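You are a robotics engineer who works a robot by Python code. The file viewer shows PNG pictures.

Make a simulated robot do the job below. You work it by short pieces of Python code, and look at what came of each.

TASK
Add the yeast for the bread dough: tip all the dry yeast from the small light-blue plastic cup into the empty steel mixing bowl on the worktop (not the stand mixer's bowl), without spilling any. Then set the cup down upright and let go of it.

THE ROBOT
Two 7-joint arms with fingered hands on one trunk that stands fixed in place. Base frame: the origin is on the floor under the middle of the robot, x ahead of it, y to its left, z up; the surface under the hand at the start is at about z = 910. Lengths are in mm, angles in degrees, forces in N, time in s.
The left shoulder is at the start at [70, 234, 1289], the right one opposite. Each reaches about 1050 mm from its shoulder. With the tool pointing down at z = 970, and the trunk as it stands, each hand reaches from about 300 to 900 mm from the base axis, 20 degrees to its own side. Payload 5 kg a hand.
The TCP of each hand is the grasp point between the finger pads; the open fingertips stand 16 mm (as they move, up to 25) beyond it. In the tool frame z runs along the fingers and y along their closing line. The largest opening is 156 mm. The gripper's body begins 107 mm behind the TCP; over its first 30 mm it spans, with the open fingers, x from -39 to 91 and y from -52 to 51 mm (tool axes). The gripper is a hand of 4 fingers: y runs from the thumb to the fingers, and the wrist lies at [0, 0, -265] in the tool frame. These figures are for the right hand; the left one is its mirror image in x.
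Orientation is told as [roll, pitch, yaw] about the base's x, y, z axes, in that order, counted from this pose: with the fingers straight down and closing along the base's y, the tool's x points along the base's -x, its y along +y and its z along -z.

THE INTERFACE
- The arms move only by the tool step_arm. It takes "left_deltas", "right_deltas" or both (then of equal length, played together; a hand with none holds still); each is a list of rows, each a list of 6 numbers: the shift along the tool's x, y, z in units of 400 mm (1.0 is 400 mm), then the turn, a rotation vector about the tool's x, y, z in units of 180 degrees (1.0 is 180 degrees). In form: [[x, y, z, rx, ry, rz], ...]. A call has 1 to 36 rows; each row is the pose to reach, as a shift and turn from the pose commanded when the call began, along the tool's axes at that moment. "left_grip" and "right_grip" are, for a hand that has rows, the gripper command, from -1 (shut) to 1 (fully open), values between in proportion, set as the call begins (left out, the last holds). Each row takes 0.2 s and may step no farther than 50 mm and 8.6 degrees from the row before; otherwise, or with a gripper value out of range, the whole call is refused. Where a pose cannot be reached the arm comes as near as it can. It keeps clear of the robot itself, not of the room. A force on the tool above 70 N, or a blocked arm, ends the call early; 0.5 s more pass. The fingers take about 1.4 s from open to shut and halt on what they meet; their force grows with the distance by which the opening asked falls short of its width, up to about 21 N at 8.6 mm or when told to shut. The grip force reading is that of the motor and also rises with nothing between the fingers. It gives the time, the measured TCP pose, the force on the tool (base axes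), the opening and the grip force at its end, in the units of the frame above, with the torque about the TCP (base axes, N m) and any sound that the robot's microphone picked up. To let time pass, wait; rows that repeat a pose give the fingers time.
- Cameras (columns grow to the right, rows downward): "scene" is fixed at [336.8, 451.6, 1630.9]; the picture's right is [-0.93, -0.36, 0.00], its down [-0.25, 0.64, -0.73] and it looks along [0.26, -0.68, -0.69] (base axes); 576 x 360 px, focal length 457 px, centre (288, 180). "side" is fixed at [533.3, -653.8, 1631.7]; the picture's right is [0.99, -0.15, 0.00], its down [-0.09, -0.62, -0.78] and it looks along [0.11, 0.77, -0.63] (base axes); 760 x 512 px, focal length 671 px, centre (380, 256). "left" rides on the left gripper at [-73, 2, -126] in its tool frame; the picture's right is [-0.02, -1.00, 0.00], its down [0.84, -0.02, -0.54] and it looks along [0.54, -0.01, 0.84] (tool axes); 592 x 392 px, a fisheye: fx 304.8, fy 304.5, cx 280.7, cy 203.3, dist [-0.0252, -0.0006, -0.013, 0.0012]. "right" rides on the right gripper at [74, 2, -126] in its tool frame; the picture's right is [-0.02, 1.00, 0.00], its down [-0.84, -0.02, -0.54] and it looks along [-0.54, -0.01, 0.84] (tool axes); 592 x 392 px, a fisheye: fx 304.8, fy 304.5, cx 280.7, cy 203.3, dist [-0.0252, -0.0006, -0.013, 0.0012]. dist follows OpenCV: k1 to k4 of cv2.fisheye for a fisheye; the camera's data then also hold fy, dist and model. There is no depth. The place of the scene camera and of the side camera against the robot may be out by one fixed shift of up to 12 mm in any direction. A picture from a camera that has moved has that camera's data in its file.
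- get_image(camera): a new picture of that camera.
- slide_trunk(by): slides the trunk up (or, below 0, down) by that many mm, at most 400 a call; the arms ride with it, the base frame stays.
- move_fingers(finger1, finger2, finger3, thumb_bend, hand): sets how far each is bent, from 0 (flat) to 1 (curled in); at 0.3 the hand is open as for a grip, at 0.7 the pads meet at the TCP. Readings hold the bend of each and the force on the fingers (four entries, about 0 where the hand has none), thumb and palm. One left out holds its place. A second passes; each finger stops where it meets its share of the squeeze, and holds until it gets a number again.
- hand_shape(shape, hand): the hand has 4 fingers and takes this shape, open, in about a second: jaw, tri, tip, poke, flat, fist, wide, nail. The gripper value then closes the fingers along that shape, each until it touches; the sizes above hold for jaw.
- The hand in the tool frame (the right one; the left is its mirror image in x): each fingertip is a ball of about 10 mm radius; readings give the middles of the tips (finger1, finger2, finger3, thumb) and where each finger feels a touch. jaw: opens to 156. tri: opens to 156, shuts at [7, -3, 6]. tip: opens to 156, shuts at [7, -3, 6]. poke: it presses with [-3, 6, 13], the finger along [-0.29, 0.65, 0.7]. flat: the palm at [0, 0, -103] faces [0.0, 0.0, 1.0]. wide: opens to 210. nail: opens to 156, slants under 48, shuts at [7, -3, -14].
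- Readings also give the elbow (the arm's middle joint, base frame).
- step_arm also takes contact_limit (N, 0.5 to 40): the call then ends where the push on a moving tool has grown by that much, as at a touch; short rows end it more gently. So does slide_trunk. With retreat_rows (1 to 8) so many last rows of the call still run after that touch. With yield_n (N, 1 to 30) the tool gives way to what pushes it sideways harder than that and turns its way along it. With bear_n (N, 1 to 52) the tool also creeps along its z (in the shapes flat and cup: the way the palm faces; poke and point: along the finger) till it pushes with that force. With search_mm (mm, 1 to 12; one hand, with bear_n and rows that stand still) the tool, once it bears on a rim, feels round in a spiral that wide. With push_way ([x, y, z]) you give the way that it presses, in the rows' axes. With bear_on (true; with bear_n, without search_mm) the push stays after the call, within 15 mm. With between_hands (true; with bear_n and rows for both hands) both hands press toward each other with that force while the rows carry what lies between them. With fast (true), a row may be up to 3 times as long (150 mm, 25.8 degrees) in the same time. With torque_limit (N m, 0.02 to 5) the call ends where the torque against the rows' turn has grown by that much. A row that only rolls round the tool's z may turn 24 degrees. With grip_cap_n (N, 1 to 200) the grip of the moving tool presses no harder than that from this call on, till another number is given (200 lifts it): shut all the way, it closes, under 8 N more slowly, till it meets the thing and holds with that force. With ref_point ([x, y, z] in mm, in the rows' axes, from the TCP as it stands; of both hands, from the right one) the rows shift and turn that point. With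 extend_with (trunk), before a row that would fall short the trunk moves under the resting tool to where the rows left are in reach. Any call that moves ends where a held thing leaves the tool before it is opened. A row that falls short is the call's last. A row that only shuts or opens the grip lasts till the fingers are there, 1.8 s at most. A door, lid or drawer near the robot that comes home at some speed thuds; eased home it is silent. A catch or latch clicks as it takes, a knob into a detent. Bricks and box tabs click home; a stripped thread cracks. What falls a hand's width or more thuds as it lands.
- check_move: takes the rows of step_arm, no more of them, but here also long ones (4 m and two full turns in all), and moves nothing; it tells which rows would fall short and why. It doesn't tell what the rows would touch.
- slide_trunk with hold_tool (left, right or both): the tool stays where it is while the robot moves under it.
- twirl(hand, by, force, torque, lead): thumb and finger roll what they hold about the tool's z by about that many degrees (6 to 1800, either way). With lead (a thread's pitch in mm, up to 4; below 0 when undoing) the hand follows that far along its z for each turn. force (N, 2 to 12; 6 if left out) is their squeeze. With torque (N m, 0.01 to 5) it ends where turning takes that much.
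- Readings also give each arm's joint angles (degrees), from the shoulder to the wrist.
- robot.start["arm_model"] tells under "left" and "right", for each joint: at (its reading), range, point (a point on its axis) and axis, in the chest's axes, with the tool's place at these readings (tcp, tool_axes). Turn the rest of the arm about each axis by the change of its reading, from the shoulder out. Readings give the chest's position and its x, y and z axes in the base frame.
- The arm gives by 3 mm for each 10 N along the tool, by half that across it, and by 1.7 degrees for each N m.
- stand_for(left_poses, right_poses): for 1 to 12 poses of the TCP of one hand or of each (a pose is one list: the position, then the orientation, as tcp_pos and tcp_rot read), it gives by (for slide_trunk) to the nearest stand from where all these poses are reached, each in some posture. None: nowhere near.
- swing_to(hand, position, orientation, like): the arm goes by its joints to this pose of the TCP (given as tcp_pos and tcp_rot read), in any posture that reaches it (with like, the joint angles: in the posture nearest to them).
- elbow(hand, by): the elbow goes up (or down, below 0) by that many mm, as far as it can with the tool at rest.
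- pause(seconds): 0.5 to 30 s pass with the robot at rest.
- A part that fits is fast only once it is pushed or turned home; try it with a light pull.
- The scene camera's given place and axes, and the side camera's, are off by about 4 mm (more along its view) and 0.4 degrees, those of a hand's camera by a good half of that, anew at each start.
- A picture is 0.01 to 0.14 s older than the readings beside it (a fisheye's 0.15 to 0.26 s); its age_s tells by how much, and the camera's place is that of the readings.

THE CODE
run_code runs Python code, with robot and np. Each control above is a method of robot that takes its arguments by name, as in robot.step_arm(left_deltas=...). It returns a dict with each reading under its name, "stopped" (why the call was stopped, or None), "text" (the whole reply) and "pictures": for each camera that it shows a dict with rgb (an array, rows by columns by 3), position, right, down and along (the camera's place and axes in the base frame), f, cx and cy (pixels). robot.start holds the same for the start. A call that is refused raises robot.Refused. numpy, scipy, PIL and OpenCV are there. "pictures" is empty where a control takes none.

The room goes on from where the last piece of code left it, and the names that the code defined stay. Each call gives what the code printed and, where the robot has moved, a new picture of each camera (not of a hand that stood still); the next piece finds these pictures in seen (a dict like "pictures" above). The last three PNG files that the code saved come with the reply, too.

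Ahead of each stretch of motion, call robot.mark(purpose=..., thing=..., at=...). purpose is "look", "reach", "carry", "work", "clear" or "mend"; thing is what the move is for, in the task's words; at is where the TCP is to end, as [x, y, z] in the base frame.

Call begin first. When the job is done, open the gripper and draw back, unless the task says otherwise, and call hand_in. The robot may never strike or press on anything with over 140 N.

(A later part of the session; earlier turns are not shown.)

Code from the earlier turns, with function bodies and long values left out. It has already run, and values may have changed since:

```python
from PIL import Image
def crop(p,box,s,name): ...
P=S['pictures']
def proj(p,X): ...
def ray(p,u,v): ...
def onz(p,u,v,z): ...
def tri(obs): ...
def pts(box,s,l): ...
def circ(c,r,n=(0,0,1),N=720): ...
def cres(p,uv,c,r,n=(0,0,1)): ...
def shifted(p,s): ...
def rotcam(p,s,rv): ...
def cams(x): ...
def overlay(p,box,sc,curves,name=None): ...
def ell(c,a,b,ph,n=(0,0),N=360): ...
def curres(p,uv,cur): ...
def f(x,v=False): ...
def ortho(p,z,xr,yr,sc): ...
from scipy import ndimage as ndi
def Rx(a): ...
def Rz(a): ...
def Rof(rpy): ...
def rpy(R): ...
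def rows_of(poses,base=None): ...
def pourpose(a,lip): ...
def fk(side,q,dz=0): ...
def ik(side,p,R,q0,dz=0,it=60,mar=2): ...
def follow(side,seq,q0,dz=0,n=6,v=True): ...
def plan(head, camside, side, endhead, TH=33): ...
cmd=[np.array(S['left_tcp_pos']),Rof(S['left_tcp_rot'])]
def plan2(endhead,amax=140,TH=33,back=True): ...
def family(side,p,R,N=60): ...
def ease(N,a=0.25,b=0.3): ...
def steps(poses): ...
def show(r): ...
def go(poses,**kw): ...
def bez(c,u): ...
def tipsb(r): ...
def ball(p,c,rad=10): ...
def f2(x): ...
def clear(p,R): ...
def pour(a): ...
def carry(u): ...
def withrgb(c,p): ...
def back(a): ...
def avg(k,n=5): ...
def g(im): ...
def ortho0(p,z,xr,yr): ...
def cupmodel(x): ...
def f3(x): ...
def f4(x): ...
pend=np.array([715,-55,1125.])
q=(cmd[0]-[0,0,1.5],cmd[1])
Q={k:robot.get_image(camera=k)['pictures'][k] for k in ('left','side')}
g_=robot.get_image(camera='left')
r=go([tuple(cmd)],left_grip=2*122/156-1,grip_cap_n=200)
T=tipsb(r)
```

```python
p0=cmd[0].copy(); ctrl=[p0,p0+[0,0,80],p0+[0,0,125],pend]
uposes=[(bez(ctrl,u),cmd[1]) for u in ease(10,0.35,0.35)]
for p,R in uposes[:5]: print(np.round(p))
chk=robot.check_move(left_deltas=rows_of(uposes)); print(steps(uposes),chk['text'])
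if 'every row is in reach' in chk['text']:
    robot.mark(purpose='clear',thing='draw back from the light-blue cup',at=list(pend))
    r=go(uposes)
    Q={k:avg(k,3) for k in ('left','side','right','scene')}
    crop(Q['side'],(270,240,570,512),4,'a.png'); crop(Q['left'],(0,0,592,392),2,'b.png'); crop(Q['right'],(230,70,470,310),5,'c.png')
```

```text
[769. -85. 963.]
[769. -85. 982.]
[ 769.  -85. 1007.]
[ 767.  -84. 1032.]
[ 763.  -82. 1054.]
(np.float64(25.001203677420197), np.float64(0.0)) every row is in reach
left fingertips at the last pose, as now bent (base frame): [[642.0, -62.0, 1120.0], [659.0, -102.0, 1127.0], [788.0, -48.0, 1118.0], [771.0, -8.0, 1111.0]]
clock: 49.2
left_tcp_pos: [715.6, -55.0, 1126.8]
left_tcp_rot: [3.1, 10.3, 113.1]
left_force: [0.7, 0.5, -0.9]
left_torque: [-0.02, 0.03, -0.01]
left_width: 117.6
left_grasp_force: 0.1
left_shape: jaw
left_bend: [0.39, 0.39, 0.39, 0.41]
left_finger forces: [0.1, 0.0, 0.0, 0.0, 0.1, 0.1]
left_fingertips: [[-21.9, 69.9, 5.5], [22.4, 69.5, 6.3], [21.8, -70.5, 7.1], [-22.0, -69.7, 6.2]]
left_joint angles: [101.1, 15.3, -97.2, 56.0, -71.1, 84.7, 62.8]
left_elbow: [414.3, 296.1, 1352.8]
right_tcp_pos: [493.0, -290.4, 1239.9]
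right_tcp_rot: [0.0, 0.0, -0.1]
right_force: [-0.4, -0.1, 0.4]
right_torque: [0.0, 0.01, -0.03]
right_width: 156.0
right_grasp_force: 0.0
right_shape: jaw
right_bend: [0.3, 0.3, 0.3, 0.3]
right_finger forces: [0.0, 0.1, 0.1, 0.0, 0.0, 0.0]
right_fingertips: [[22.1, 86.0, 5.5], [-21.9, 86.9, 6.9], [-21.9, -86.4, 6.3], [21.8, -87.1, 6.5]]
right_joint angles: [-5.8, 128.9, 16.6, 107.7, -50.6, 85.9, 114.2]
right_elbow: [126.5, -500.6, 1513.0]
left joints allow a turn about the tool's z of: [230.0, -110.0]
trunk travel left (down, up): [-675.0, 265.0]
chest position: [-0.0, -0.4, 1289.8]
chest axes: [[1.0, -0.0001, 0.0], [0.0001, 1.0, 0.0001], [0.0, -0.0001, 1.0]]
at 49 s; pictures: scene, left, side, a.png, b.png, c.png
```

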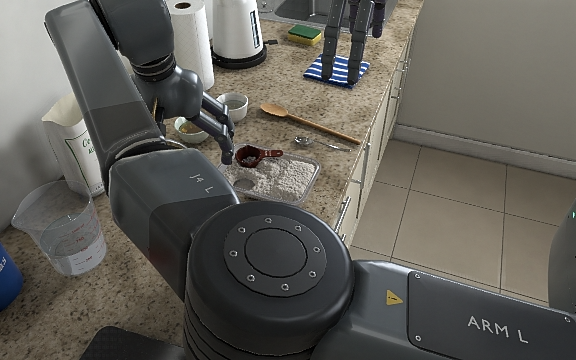

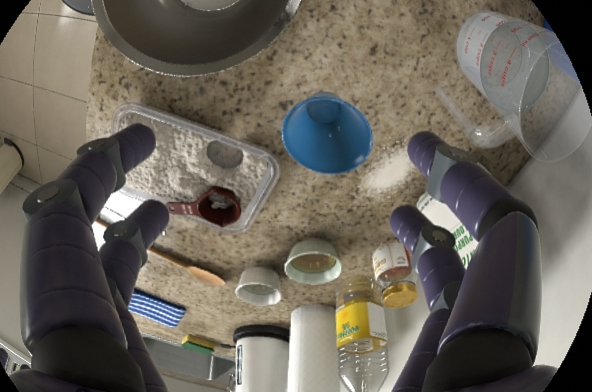

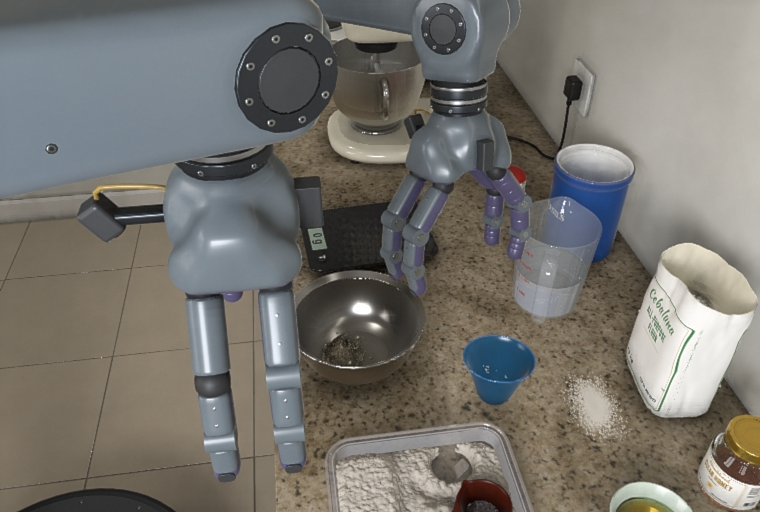

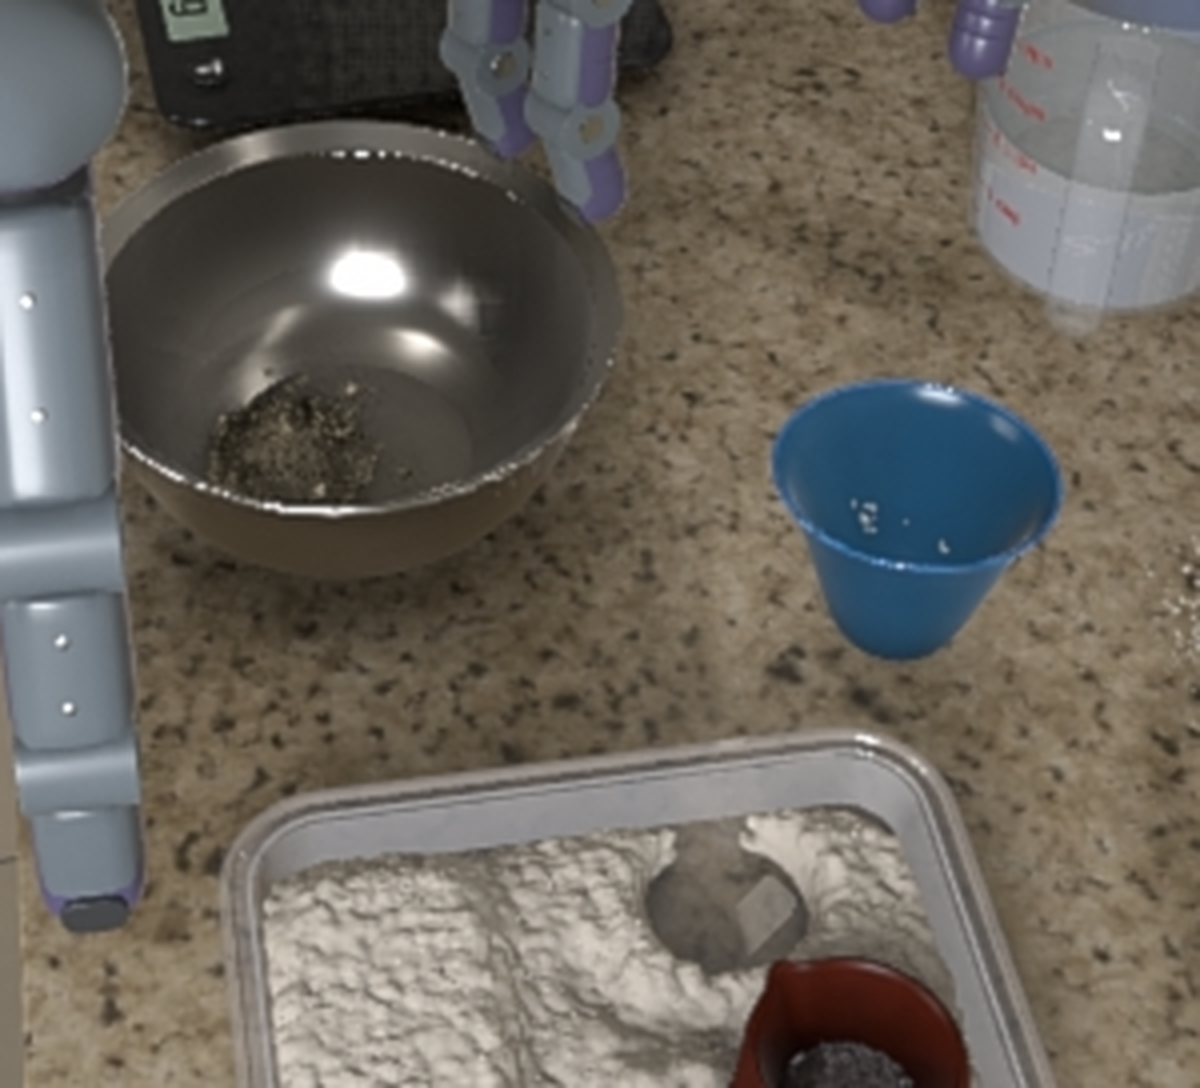

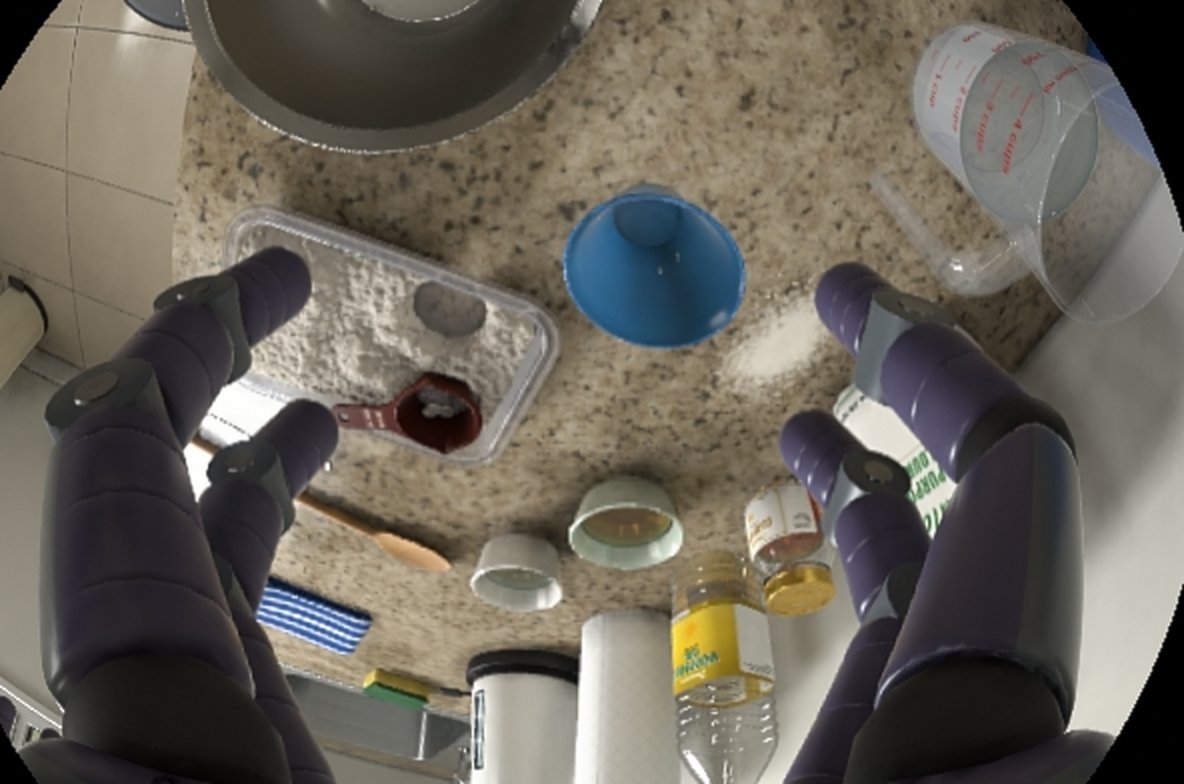

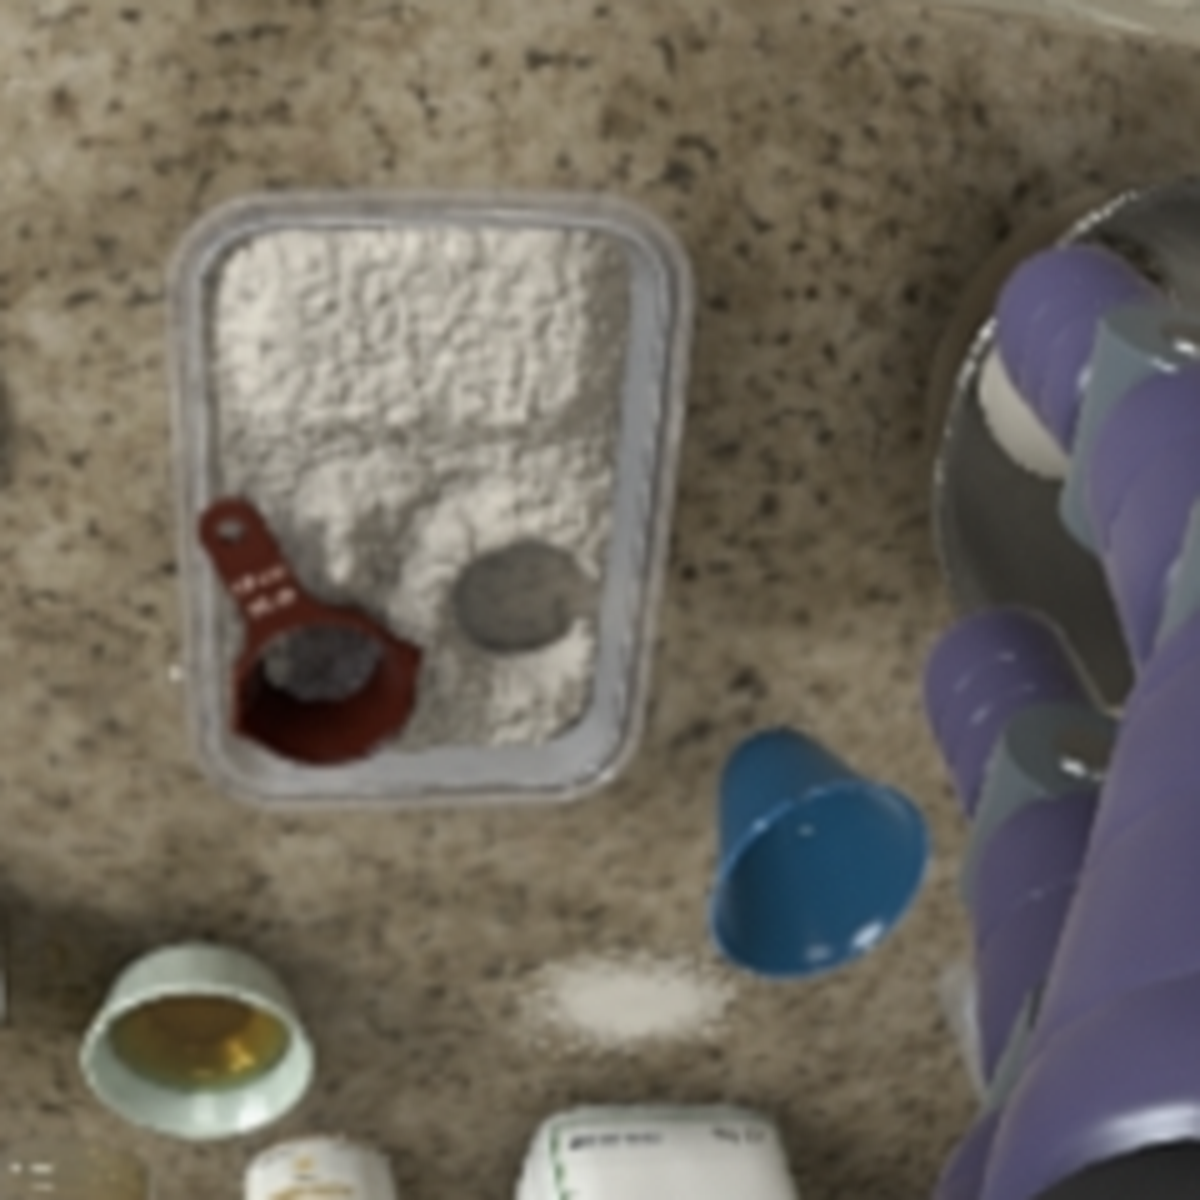

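```python
def dif(a,b):
    a=ndi.gaussian_filter(a.astype(float),(.7,.7,0)); b=ndi.gaussian_filter(b.astype(float),(.7,.7,0))
    ga=ndi.gaussian_filter(a,(8,8,0))+5; gb=ndi.gaussian_filter(b,(8,8,0))+5
    return np.clip(np.abs(a/ga-b/gb).mean(2)*600,0,255).astype(np.uint8)
Image.fromarray(dif(P['side']['rgb'],Q['side']['rgb'])).resize((1520,1024)).save('a.png')
Image.fromarray(dif(P['right']['rgb'],Q['right']['rgb'])).resize((1184,784)).save('b.png')
```

```text
at 49 s; pictures: a.png, b.png
```

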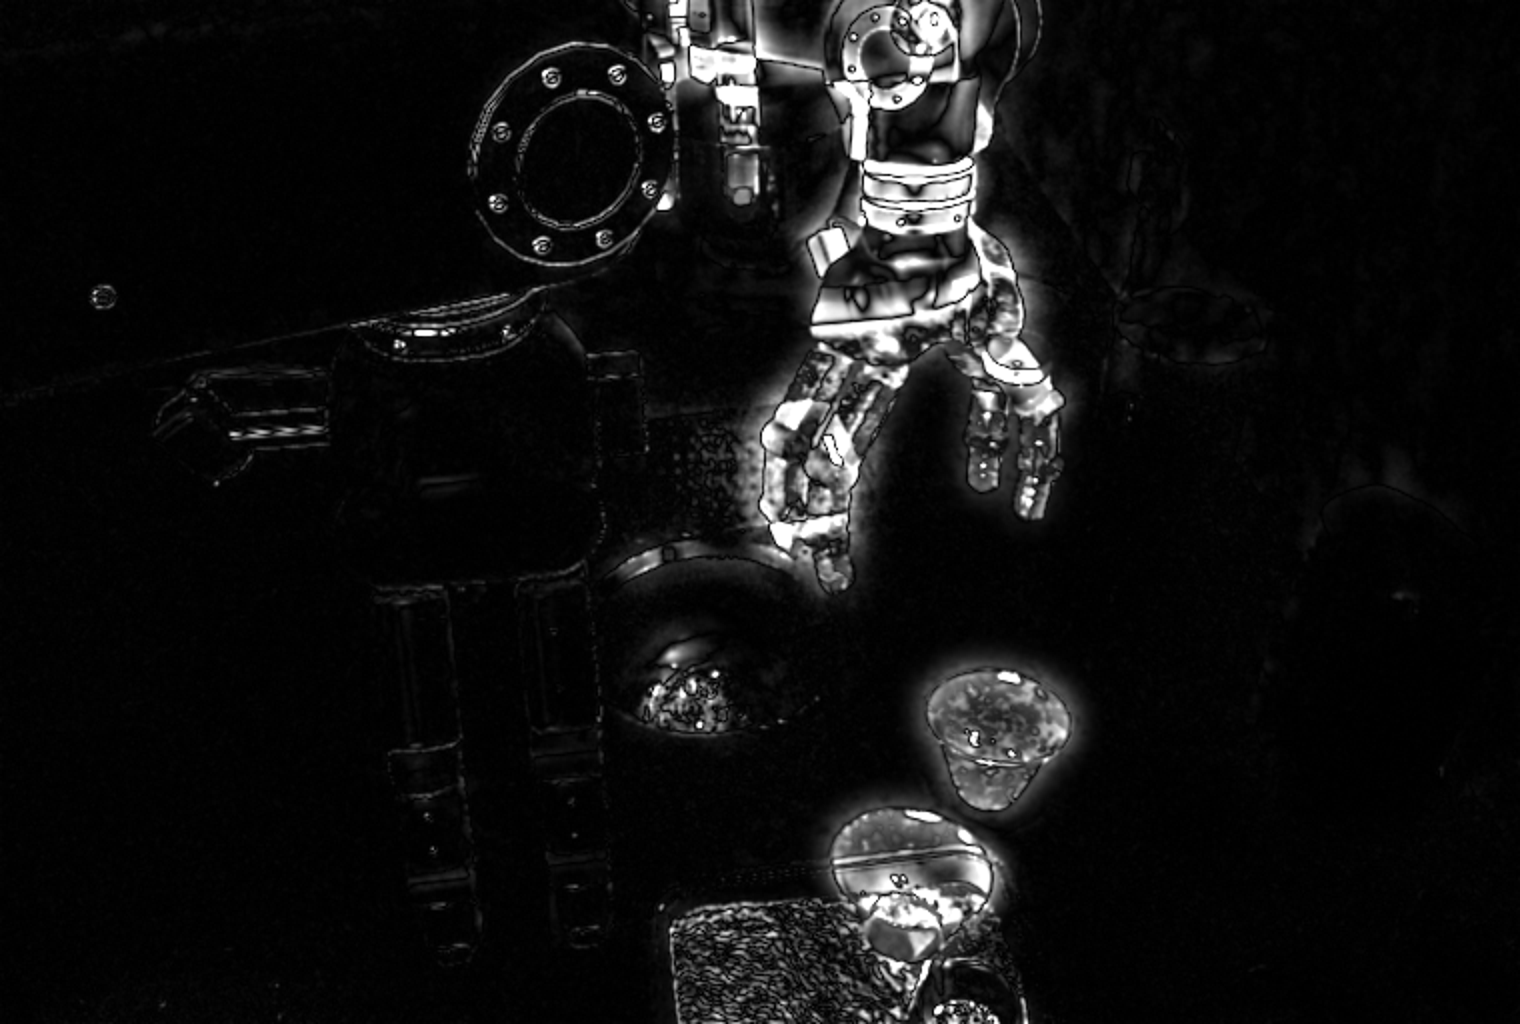

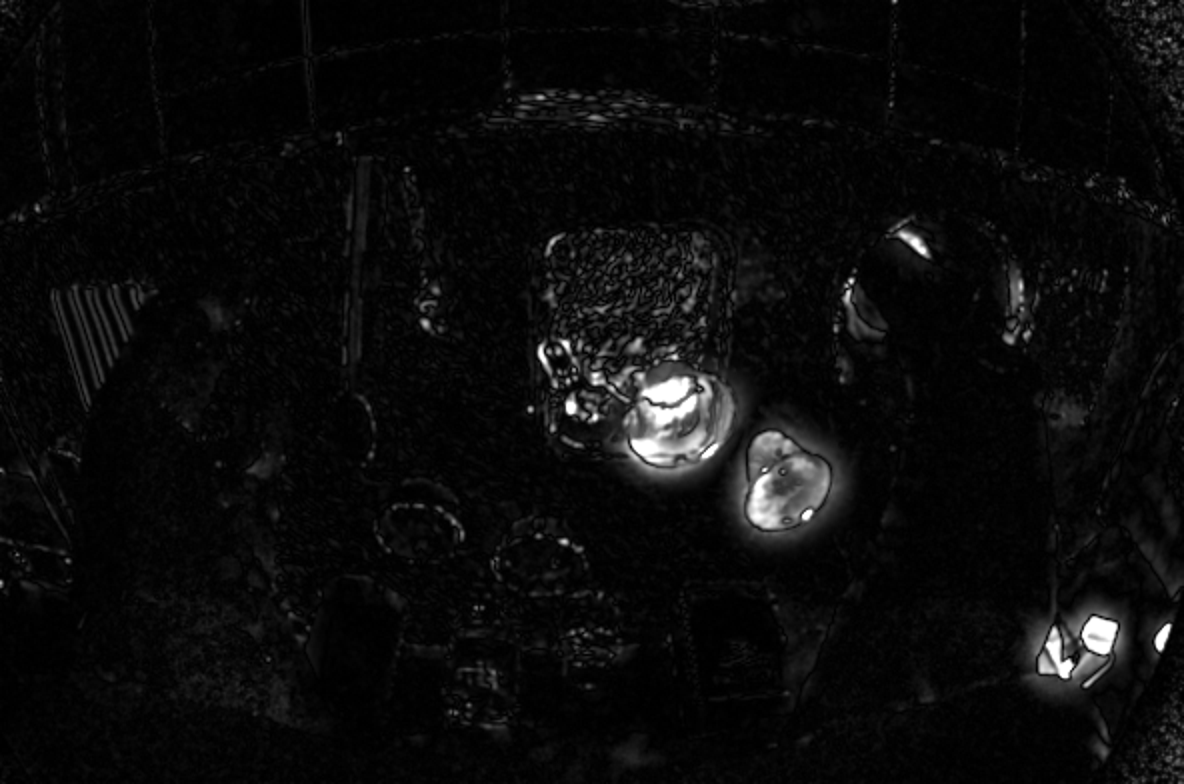

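Request:
hand_in()

```text
Handed in.
```

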